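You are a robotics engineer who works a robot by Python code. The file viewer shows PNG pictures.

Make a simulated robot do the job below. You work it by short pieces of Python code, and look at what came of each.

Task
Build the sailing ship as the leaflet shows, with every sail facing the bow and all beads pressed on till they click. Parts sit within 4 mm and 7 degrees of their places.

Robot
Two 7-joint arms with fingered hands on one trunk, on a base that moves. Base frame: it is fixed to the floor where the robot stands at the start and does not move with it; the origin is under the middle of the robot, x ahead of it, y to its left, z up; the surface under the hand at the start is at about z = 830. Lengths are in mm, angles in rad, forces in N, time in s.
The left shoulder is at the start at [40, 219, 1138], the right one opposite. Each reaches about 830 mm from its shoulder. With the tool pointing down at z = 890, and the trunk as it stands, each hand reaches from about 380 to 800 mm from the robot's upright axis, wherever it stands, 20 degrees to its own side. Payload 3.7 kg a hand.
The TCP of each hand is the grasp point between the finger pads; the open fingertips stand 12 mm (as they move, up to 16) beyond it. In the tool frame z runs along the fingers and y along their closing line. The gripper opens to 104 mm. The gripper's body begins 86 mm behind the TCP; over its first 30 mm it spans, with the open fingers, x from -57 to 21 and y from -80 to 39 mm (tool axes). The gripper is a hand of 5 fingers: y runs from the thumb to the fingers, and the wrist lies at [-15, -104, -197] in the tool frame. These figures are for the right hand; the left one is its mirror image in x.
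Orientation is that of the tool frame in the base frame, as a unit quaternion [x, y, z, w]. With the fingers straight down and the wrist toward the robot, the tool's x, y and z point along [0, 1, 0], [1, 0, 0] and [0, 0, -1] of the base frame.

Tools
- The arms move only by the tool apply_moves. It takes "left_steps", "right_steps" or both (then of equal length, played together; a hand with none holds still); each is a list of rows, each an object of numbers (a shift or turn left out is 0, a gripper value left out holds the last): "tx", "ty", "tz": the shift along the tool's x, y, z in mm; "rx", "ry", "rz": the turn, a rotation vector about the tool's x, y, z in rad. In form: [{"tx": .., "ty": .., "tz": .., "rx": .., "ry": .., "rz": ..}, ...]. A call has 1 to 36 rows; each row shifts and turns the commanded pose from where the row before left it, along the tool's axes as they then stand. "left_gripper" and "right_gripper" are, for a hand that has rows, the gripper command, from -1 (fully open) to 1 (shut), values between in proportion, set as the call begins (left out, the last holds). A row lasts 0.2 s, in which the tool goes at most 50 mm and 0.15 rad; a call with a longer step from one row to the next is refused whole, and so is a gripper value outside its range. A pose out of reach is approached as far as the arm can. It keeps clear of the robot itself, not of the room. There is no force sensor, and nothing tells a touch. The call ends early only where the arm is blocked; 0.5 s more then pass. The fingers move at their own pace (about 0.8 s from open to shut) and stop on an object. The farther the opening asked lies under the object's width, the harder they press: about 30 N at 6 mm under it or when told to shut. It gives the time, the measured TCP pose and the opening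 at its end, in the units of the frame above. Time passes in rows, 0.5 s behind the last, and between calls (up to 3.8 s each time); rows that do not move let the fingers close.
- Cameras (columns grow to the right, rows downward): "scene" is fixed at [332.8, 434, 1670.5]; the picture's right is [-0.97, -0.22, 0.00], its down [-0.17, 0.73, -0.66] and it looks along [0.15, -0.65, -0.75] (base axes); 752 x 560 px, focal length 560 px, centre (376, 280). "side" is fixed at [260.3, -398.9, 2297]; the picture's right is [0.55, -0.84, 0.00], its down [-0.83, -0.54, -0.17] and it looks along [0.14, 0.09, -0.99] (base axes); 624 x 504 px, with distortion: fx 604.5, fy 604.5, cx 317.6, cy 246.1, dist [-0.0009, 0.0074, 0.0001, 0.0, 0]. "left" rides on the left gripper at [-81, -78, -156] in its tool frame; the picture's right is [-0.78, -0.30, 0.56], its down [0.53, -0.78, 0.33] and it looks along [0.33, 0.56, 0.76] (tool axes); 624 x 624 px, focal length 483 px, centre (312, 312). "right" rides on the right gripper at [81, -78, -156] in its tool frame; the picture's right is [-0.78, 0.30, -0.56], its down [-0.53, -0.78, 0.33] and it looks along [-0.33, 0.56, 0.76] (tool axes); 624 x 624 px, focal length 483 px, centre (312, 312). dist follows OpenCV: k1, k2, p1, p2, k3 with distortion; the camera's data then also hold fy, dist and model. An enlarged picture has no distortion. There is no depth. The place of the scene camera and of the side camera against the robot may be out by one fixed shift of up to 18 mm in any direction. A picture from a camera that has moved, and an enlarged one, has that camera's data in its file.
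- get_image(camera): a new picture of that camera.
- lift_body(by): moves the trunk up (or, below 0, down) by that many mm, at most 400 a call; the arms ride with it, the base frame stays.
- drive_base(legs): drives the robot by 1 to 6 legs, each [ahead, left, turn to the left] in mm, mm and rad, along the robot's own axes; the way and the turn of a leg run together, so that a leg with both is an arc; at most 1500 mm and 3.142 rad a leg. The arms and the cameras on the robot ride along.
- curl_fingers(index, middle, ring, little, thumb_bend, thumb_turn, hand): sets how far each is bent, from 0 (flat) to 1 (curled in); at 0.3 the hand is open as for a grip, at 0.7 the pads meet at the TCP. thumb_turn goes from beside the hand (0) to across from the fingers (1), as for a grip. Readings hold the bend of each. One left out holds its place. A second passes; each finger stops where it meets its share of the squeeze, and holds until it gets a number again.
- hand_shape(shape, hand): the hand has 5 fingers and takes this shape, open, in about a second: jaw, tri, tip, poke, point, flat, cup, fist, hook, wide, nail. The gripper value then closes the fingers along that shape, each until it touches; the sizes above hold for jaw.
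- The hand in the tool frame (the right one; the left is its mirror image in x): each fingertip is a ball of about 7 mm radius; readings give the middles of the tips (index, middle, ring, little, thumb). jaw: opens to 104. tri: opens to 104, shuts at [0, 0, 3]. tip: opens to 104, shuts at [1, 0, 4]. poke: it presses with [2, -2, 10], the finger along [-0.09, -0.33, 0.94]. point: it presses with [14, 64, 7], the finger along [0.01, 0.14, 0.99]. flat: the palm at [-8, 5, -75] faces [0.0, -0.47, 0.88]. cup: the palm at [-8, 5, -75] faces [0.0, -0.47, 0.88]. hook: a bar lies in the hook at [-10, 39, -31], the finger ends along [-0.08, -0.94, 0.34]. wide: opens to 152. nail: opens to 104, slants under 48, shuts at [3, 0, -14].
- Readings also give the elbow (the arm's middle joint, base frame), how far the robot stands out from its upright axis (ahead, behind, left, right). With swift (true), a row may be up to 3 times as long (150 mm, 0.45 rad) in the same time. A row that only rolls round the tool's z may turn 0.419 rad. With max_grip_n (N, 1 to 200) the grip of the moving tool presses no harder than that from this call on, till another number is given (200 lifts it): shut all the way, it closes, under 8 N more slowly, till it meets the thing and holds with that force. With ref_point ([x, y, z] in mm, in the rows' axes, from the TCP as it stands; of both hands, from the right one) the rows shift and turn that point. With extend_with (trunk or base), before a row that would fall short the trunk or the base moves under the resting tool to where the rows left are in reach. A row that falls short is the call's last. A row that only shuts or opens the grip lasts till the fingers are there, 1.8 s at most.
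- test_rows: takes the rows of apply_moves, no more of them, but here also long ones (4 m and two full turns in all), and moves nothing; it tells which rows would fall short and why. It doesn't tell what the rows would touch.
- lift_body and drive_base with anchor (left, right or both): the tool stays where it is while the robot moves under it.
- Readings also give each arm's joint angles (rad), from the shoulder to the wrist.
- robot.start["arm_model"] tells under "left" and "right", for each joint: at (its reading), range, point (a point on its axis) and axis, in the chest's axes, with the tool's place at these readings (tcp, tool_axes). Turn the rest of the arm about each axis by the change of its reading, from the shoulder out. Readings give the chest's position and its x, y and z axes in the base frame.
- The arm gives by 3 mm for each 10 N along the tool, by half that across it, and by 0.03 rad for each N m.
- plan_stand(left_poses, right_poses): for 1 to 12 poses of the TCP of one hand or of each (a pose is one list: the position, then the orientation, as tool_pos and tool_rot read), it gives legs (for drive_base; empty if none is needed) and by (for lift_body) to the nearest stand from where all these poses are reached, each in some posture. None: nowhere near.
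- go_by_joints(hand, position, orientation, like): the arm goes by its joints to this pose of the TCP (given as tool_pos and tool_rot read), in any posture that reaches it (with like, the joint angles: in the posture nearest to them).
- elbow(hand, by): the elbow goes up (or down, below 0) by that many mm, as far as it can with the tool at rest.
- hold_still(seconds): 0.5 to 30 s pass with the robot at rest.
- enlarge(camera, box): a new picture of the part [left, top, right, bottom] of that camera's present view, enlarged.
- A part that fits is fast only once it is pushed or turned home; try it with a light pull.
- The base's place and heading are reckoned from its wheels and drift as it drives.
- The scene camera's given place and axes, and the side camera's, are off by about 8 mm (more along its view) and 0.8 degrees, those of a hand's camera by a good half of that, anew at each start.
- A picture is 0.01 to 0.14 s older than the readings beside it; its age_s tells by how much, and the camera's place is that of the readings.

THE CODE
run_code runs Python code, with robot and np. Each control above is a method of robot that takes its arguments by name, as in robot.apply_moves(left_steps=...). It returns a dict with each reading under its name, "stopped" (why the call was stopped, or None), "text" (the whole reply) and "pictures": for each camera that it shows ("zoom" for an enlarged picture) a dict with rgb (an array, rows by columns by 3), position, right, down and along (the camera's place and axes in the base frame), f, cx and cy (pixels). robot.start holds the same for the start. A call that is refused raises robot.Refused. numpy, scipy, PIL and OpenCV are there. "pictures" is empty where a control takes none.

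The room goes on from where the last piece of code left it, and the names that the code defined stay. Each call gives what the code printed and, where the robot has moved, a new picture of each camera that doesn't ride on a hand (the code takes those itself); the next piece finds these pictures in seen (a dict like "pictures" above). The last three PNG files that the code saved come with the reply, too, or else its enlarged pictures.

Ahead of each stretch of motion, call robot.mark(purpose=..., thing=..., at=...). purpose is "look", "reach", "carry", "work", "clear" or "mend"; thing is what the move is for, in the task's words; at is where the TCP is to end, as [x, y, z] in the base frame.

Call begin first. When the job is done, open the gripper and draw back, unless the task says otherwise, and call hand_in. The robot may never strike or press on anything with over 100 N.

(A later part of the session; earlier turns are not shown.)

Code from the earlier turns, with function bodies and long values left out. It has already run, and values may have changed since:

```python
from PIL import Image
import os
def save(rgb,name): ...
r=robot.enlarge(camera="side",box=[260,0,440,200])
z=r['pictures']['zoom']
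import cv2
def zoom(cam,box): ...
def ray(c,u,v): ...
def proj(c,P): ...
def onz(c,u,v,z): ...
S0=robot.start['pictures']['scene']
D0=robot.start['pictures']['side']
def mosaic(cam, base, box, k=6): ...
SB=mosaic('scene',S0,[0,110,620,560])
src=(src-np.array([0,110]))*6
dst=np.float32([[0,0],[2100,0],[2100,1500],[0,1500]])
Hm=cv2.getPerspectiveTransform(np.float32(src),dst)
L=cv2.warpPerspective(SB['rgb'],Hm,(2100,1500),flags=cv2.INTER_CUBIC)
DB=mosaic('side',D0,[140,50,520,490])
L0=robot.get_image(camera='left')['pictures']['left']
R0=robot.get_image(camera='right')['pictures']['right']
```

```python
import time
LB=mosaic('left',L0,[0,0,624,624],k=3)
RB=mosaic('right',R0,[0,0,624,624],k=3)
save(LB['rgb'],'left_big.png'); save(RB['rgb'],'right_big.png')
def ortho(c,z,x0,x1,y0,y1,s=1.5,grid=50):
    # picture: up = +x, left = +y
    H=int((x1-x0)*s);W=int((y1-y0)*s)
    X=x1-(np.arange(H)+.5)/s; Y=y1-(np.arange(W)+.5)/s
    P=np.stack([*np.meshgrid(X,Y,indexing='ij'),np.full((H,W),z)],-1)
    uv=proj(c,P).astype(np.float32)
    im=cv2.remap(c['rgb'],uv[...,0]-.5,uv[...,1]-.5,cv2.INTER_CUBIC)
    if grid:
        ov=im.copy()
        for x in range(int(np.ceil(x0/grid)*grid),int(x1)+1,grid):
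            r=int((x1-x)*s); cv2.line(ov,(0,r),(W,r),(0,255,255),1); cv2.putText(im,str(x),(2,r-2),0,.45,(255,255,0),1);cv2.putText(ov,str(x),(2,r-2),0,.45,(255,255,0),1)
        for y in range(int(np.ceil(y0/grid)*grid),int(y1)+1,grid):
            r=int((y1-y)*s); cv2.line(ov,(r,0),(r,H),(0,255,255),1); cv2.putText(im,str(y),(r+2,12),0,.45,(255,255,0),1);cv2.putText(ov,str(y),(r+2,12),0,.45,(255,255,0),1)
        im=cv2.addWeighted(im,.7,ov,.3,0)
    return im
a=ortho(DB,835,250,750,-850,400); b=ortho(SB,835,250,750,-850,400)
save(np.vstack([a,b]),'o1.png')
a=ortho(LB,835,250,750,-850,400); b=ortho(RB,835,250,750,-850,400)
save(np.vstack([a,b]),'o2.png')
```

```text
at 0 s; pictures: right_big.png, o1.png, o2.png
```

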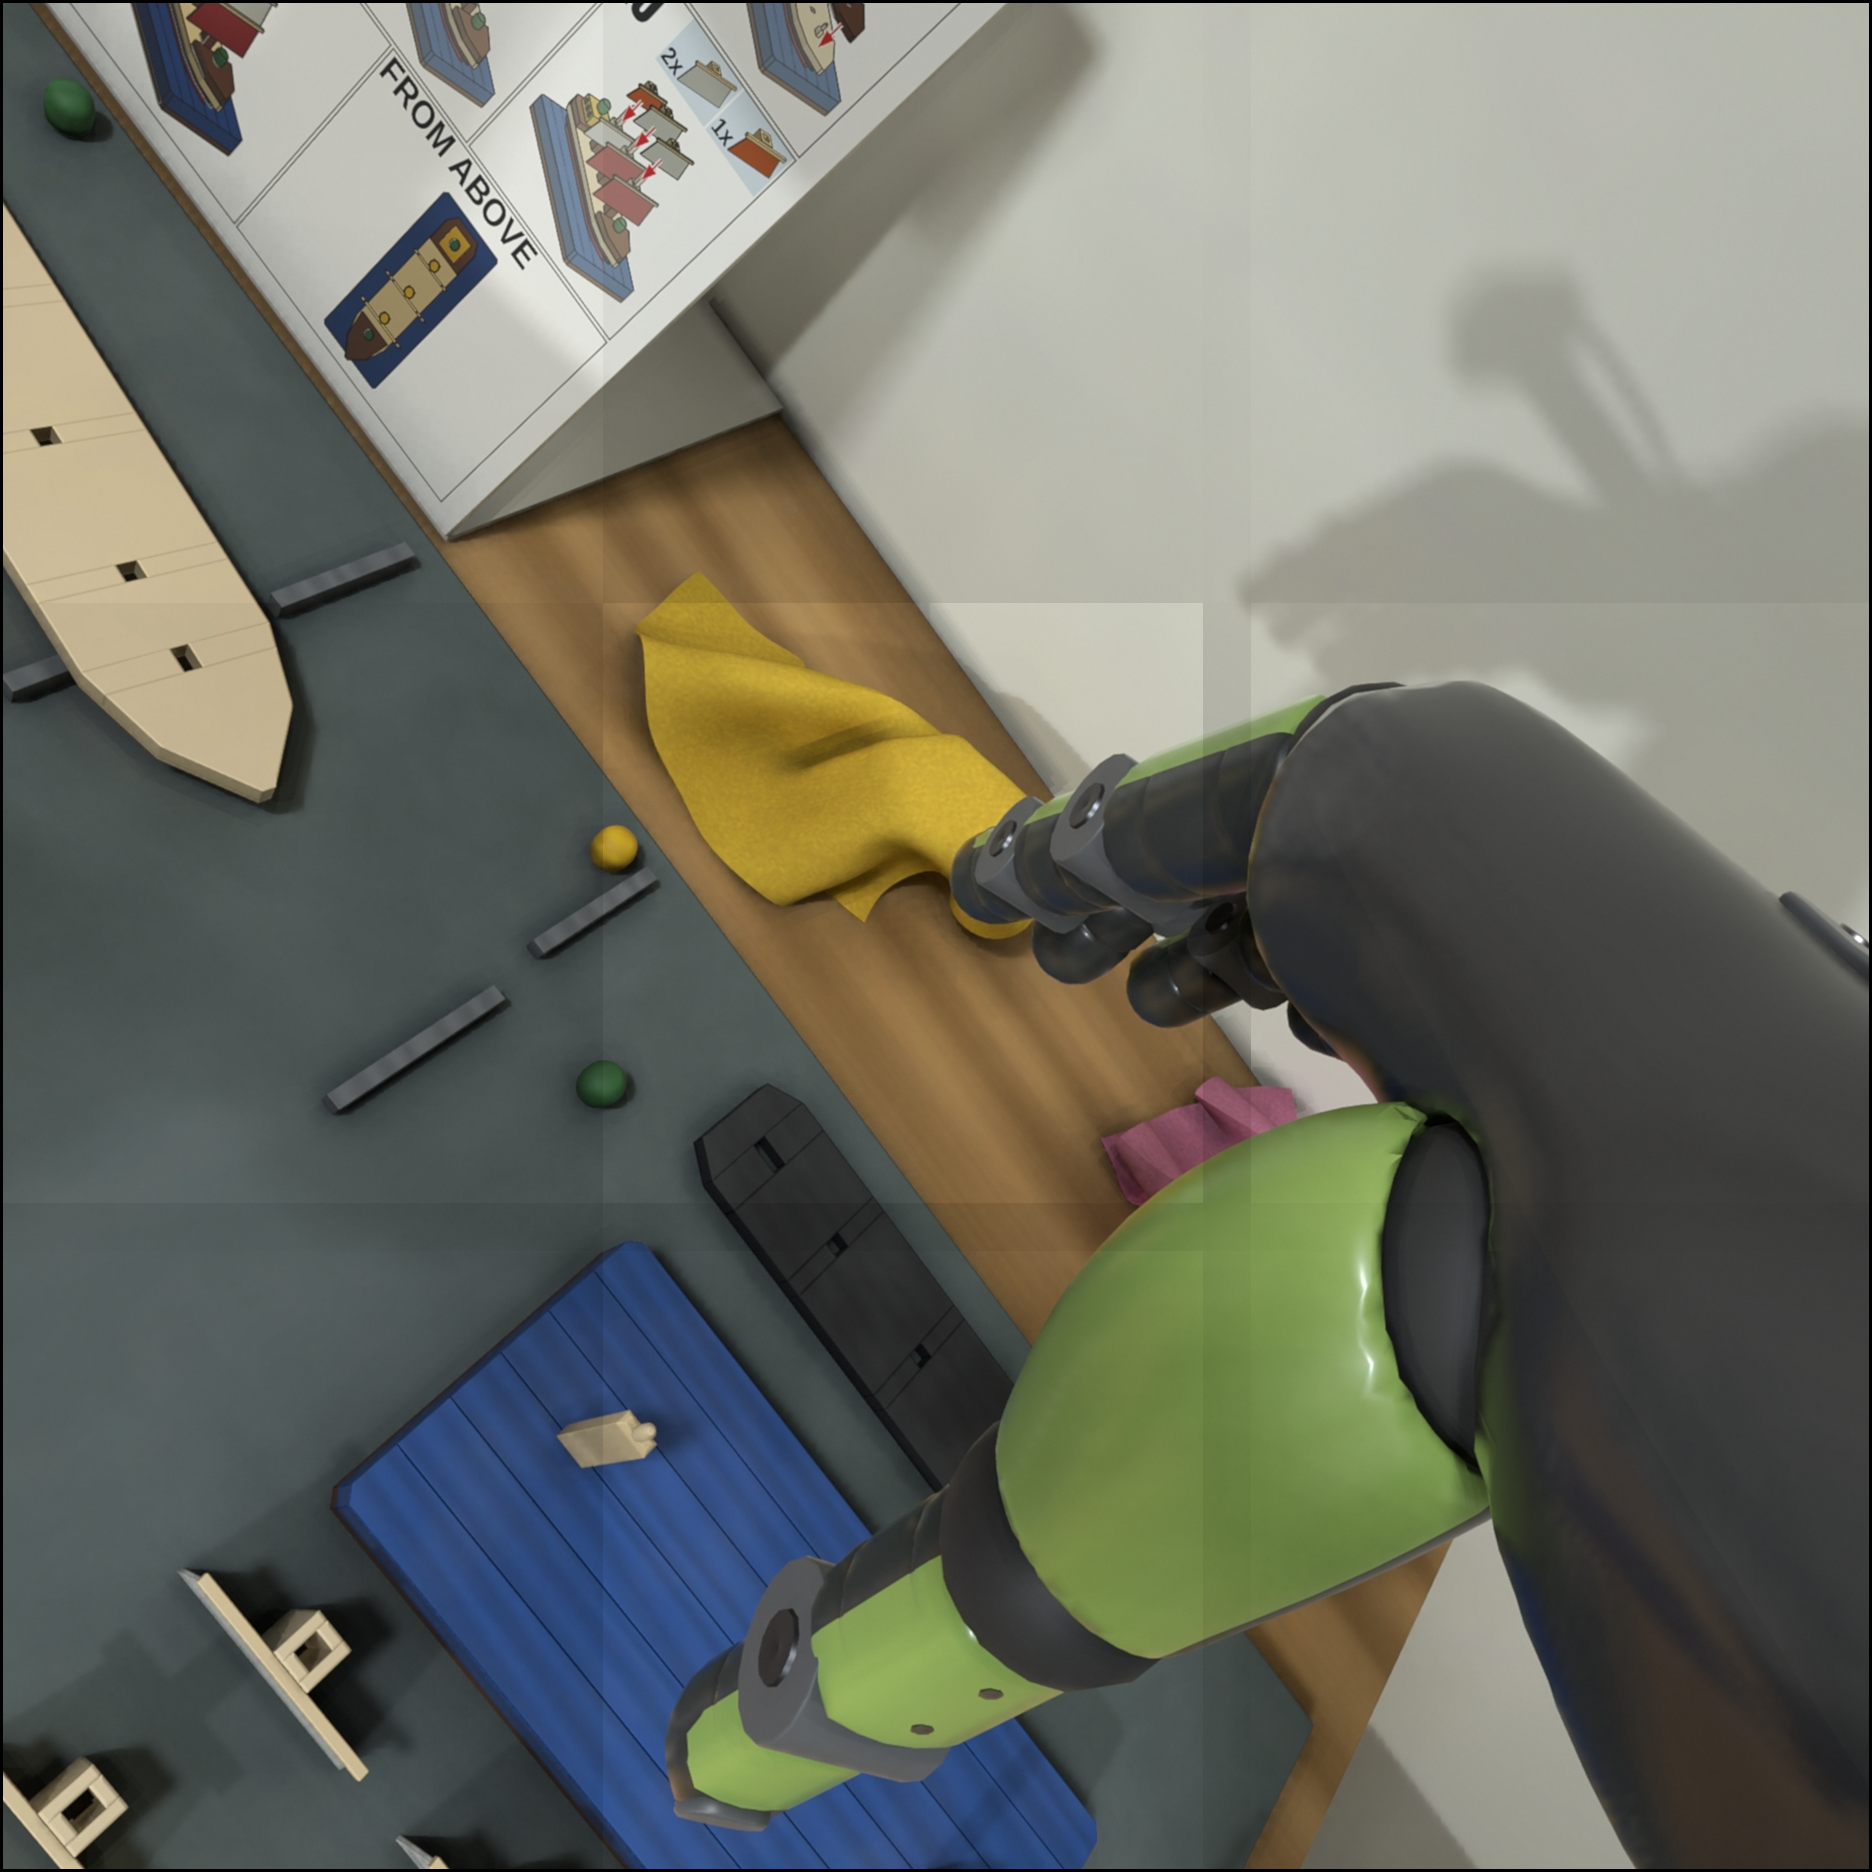

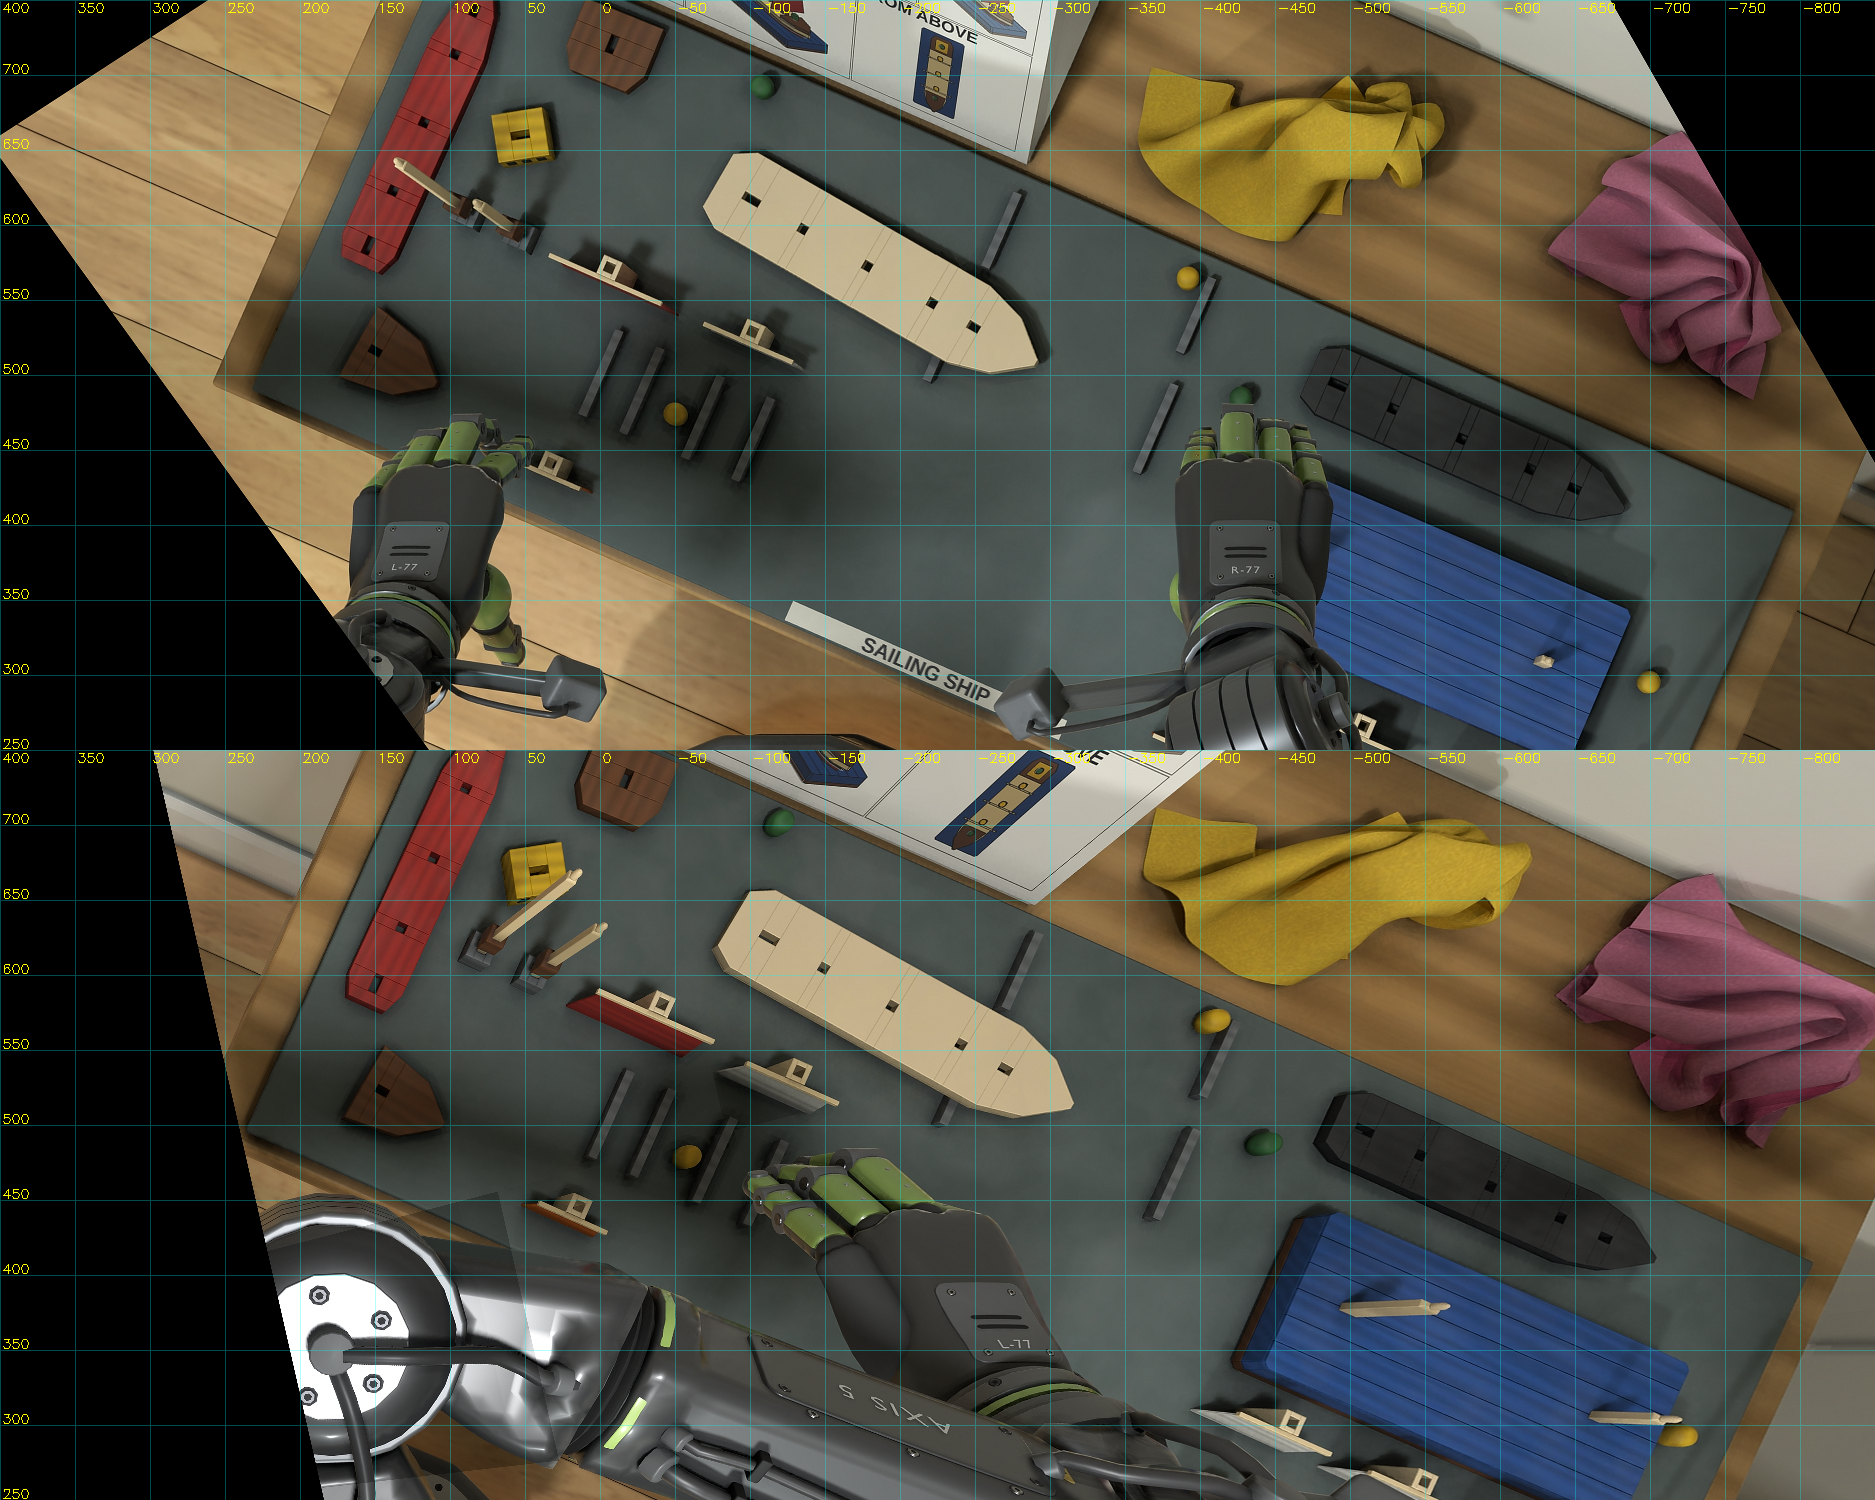

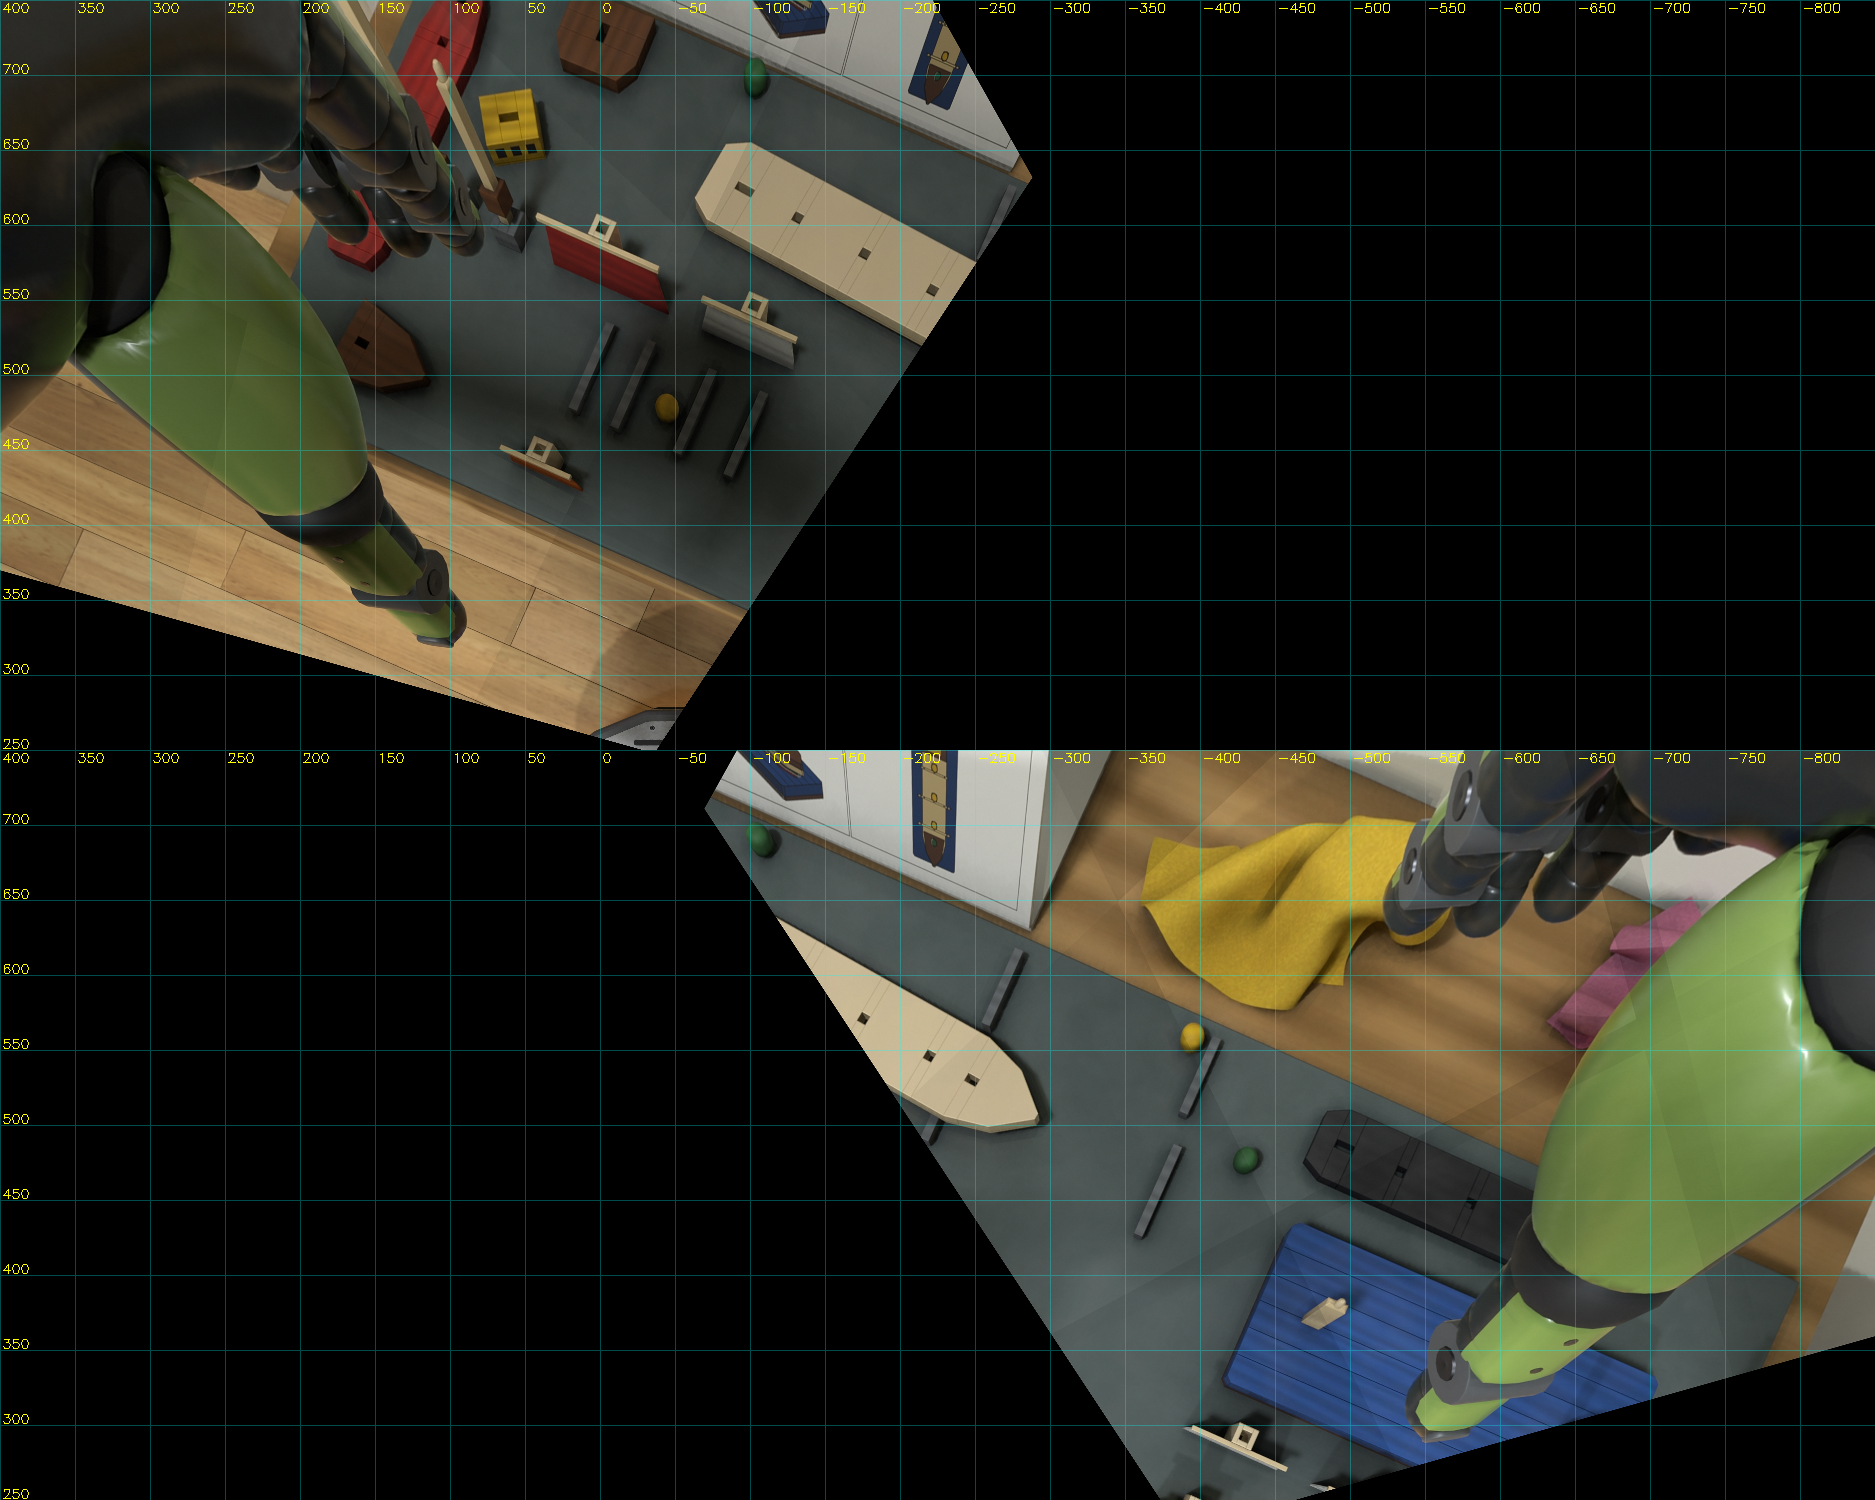

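```python
from scipy.spatial.transform import Rotation as Rot
from scipy.optimize import least_squares
np.set_printoptions(precision=2,suppress=True,linewidth=160)
obs={
't0':dict(D=(751,199),S=(769,938),L=(745,189)),
't1':dict(D=(803,229),S=(824,968),L=(798,217)),
't2':dict(D=(867,266),S=(892,1005),L=(865,253),R=(863,1018)),
't3':dict(D=(932,302),S=(961,1044),L=(933,290),R=(929,1055)),
't4':dict(D=(974,326),S=(1005,1069),R=(972,1080)),
'k0':dict(D=(1337,384),S=(1364,1130),R=(1345,1146)),
'k1':dict(D=(1393,408),S=(1420,1155),R=(1401,1171)),
'k2':dict(D=(1462,438),S=(1490,1186),R=(1471,1203)),
'k3':dict(D=(1531,468),S=(1561,1218)),
'k4':dict(D=(1575,488),S=(1605,1238)),
'r0':dict(D=(368,245),S=(376,984)),
'r1':dict(D=(393,190),S=(401,928)),
'r2':dict(D=(423,121),S=(433,858)),
'r3':dict(D=(454,53),S=(465,788),L=(443,41)),
'bow':dict(D=(375,351),S=(382,1090),L=(362,342)),
'stern':dict(D=(612,44),S=(627,778),L=(602,33)),
'cabin':dict(D=(520,134),S=(538,870),L=(508,117)),
'sRL':dict(D=(610,267),S=(662,1003),L=(602,227)),
'sWL':dict(D=(752,331),S=(798,1071),L=(755,305)),
'sOL':dict(D=(552,462),S=(579,1205),L=(540,449)),
'sW1':dict(S=(1293,1422),R=(1245,1436)),
'sW2':dict(D=(1365,725),S=(1426,1479)),
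'pbow':dict(D=(1548,663),S=(1676,1419)),
'pstern':dict(S=(1445,1306),R=(1342,1303)),
'yM':dict(D=(1188,278),S=(1212,1020),R=(1192,1037)),
'gM':dict(S=(1264,1143),R=(1246,1160)),
'gL':dict(D=(763,87),S=(779,822),L=(756,78),R=(762,840)),
'yL':dict(D=(675,413),S=(687,1156),L=(667,407)),
'yR':dict(D=(1649,682),S=(1679,1435)),
'mA':dict(D=(398,162),S=(577,874)),
'mB':dict(D=(477,203),S=(603,927),L=(437,64)),
}
cams0=dict(D=DB,S=SB,L=LB,R=RB)
O=[]
for n,o in obs.items():
    for k,(u,v) in o.items():
        v=v-750 if k in 'SR' else v
        P=np.array([750-v/1.5,400-u/1.5,835]); O.append((n,k,proj(cams0[k],P)))
def camR(c): 
    M=np.array([c['right'],c['down'],c['along']],float).T
    U,_,Vt=np.linalg.svd(M); return U@Vt
def corr(c,d):
    # d: translation (camera axes, mm), rotation (camera axes, mrad)
    R=camR(c); n=dict(c); n['position']=np.array(c['position'])+R@d[:3]
    R2=R@Rot.from_rotvec(np.array(d[3:6])/1000).as_matrix()
    n['right'],n['down'],n['along']=R2.T; return n
def tri(rays):
    A=np.zeros((3,3));b=np.zeros(3)
    for o,d in rays:
        M=np.eye(3)-np.outer(d,d);A+=M;b+=M@o
    return np.linalg.solve(A,b)
names=list(obs); X0=np.array([tri([ray(cams0[k],*uv) for m,k,uv in O if m==n]) for n in names])
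def res(p):
    cs={k:corr(cams0[k],p[i*6:i*6+6]) for i,k in enumerate('DSLR')}
    X=p[24:].reshape(-1,3); r=[]
    for n,k,uv in O:
        P=X[names.index(n)]; dist=np.linalg.norm(P-cs[k]['position'])
        r+=list((proj(cs[k],P)-uv)*dist/cs[k]['f']/0.5)
    sg=np.array([9,9,9,8,8,8]*2+[3,3,3,4.5,4.5,4.5]*2)
    return np.r_[r,p[:24]/sg]
sol=least_squares(res,np.r_[np.zeros(24),X0.ravel()],loss='soft_l1')
print(sol.x[:24].reshape(4,6)); print(np.std(sol.fun[:-24]))
X=sol.x[24:].reshape(-1,3)
th=np.radians(-23.5); U=np.array([np.cos(th),np.sin(th),0]);V=np.array([-np.sin(th),np.cos(th),0])
for n,x in zip(names,X): print(n,x,'uv',round(x@U),round(x@V))
CAL={k:sol.x[i*6:i*6+6].copy() for i,k in enumerate(['side','scene','left','right'])}
PT=dict(zip(names,X))
```

```text
[[-4.45  0.96 -4.21 -0.16 -0.13  5.48]
 [-1.52 -3.09  4.05 -7.83  6.58 -6.9 ]
 [ 0.88  1.88 -5.03  4.12  3.78 -0.31]
 [-0.49 -3.96  3.86  5.64 -1.49 -0.32]]
0.44538695870696865
t0 [ 612.14 -100.29  846.59] uv 601 152
t1 [ 591.85 -134.7   848.7 ] uv 596 112
t2 [ 566.81 -177.35  850.87] uv 591 63
t3 [ 541.73 -220.45  852.83] uv 585 14
t4 [ 525.43 -248.2   853.8 ] uv 581 -18
k0 [ 487.4  -488.41  845.86] uv 642 -254
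k1 [ 471.34 -525.25  845.48] uv 642 -294
k2 [ 451.07 -570.96  845.21] uv 641 -344
k3 [ 430.59 -616.6   845.81] uv 641 -394
k4 [ 417.38 -645.76  845.45] uv 640 -426
r0 [583.24 154.71 844.89] uv 473 374
r1 [619.96 138.24 844.  ] uv 513 374
r2 [665.42 117.79 844.62] uv 563 373
r3 [710.87  96.96 844.3 ] uv 613 372
bow [513.69 150.29 844.41] uv 411 343
stern [716.26  -7.77 844.92] uv 660 278
cabin [655.07  51.9  850.2 ] uv 580 309
sRL [561.29 -14.2  876.61] uv 520 211
sWL [ 520.53 -105.11  868.76] uv 519 111
sOL [436.71  28.84 860.09] uv 389 201
sW1 [ 298.04 -419.34  869.63] uv 441 -266
sW2 [ 261.45 -503.79  869.53] uv 441 -358
pbow [ 300.56 -618.48  900.55] uv 522 -447
pstern [ 369.53 -462.73  913.18] uv 523 -277
yM [ 558.77 -389.64  844.93] uv 668 -135
gM [ 479.05 -425.12  844.2 ] uv 609 -199
gL [ 688.   -108.05  843.58] uv 674 175
yL [470.66 -48.83 845.35] uv 451 143
yR [ 288.65 -693.92  846.71] uv 541 -521
mA [604.57  87.46 974.03] uv 520 321
mB [589.02  52.74 935.51] uv 519 283
at 0 s; pictures: none, as the robot has not moved
```

```python
SIZE={'scene':(752,560),'side':(624,504),'left':(624,624),'right':(624,624)}
BASEPIC={'scene':S0,'side':D0,'left':L0,'right':R0}
def refresh(cam):
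    BASEPIC[cam]=robot.get_image(camera=cam)['pictures'][cam]; return BASEPIC[cam]
def cal(c,cam):
    n=corr(c,CAL[cam]); n['raw']={k:v for k,v in c.items() if k!='rgb'}; n['cam']=cam; return n
def zoomP(cam,P,half):
    b=cal(BASEPIC[cam],cam); uv=proj(b,P); W,H=SIZE[cam]
    h=half*b['f']/((np.array(P)-b['position'])@b['along'])
    h=max(h,H/12); w=h*W/H; h=min(h,H/2); w=min(w,W/2)
    u=np.clip(uv[0],w,W-w); v=np.clip(uv[1],h,H-h)
    return cal(zoom(cam,[round(u-w),round(v-h),round(u+w),round(v+h)]),cam)
def crop(c,P,half,size=400):
    uv=proj(c,P); h=half*c['f']/((np.array(P)-c['position'])@c['along']); s=size/(2*h)
    n=dict(c); n['f']=c['f']*s; n['fy']=c.get('fy',c['f'])*s; n['cx']=(c['cx']-uv[0])*s+size/2; n['cy']=(c['cy']-uv[1])*s+size/2
    M=np.array([[s,0,(0.5-uv[0])*s+size/2-.5],[0,s,(0.5-uv[1])*s+size/2-.5]])
    n['rgb']=cv2.warpAffine(c['rgb'],M,(size,size),flags=cv2.INTER_CUBIC); return n
def tile(ims,cols,name):
    ims=[i['rgb'] if isinstance(i,dict) else i for i in ims]
    h=max(i.shape[0] for i in ims);w=max(i.shape[1] for i in ims); rows=-(-len(ims)//cols)
    out=np.zeros((rows*h,cols*w,3),np.uint8)
    for k,i in enumerate(ims): out[k//cols*h:k//cols*h+i.shape[0],k%cols*w:k%cols*w+i.shape[1]]=i
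    save(out,name)
def gam(im,g=0.7): return (255*(im/255.)**g).astype(np.uint8)
def vw(cam,P,half,size=400): return crop(zoomP(cam,P,half),P,half,size)
dz=lambda z:np.array([0,0,z])
ims=[vw('left',PT['sRL']-dz(18),50),vw('scene',PT['sRL']-dz(18),50),vw('left',PT['sOL']-dz(10),35),vw('scene',PT['sOL']-dz(10),35),
 vw('right',PT['sW1']-dz(12),45),vw('scene',PT['sW1']-dz(12),45),vw('left',PT['mB']-dz(48),60),vw('scene',PT['mB']-dz(48),60),
 vw('right',PT['pstern']-dz(20),30),vw('scene',PT['pstern']-dz(20),35),vw('scene',PT['pbow']-dz(20),35),vw('left',PT['gL'],18),
 vw('left',PT['yL'],18),vw('right',PT['yM'],18),vw('right',PT['gM'],18),vw('scene',PT['yR'],18)]
tile([gam(i['rgb']) for i in ims],4,'v.png')
```

```text
at 0 s; pictures: v.png
```

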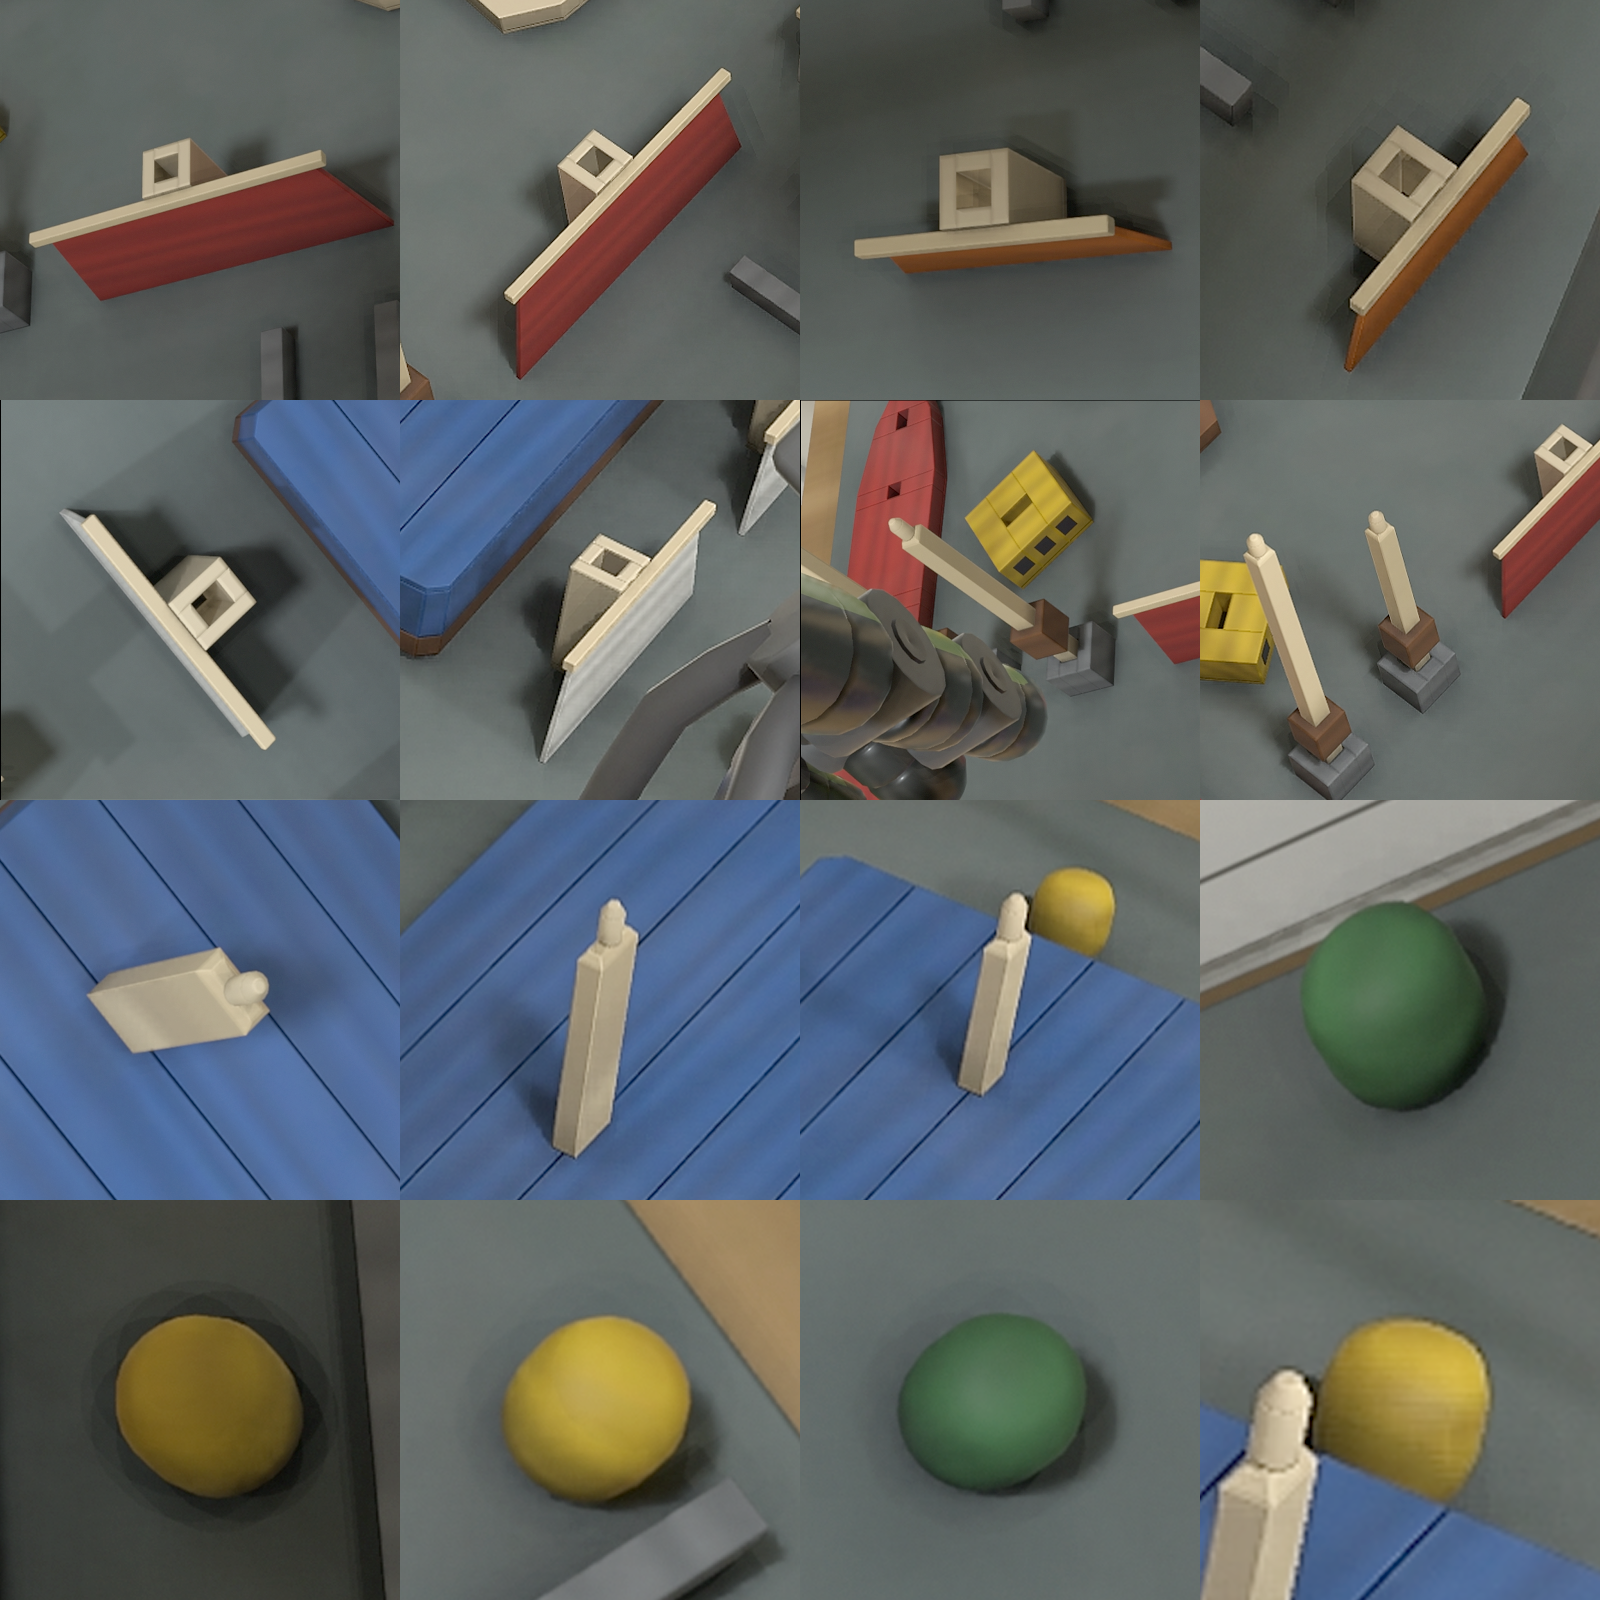

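```python
def T_from(p,yaw=0,R=None):
    T=np.eye(4); T[:3,3]=p; T[:3,:3]=Rot.from_euler('z',yaw).as_matrix() if R is None else R; return T
def app(T,P): return np.asarray(P,float)@T[:3,:3].T+T[:3,3]
def planeview(c,T,x0,x1,y0,y1,z=0,s=5,grid=10,g=0.7):
    W=int((x1-x0)*s);H=int((y1-y0)*s)
    X=x0+(np.arange(W)+.5)/s; Y=y1-(np.arange(H)+.5)/s
    XX,YY=np.meshgrid(X,Y); P=app(T,np.stack([XX,YY,np.full_like(XX,z)],-1))
    uv=proj(c,P).astype(np.float32)
    im=gam(cv2.remap(c['rgb'],uv[...,0]-.5,uv[...,1]-.5,cv2.INTER_CUBIC),g)
    if grid:
        ov=im.copy()
        for x in range(int(np.ceil(x0/grid)*grid),int(x1)+1,grid):
            r=int((x-x0)*s); cv2.line(ov,(r,0),(r,H),(0,255,255),1)
            for q in (im,ov): cv2.putText(q,str(x),(r+1,10),0,.35,(255,255,0),1)
        for y in range(int(np.ceil(y0/grid)*grid),int(y1)+1,grid):
            r=int((y1-y)*s); cv2.line(ov,(0,r),(W,r),(0,255,255),1)
            for q in (im,ov): cv2.putText(q,str(y),(1,r-1),0,.35,(255,255,0),1)
        im=cv2.addWeighted(im,.75,ov,.25,0)
    return im
DBc=cal(DB,'side');SBc=cal(SB,'scene');LBc=cal(LB,'left');RBc=cal(RB,'right')
def frame2(a,b,o):
    x=(b-a)/np.linalg.norm(b-a); y=np.cross([0,0,1],x); y/=np.linalg.norm(y); return T_from(o,R=np.array([x,y,np.cross(x,y)]).T)
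TP={}
TP['red']=frame2(PT['r0'],PT['r3'],PT['r2']); TP['black']=frame2(PT['k0'],PT['k4'],PT['k2']); TP['tan']=frame2(PT['t0'],PT['t4'],PT['t2'])
TP['bow']=T_from(PT['bow'],np.radians(-118)); TP['stern']=T_from(PT['stern'],np.radians(-22)); TP['cabin']=T_from(PT['cabin'],np.radians(-85))
ims=[planeview(DBc,TP[n],-125,145,-32,32) for n in ('red','black','tan')]
ims.append(np.hstack([planeview(DBc,TP[n],-40,50,-35,35) for n in ('bow','stern','cabin')]))
save(np.vstack(ims),'v.png')
```

```text
at 0 s; pictures: v.png
```

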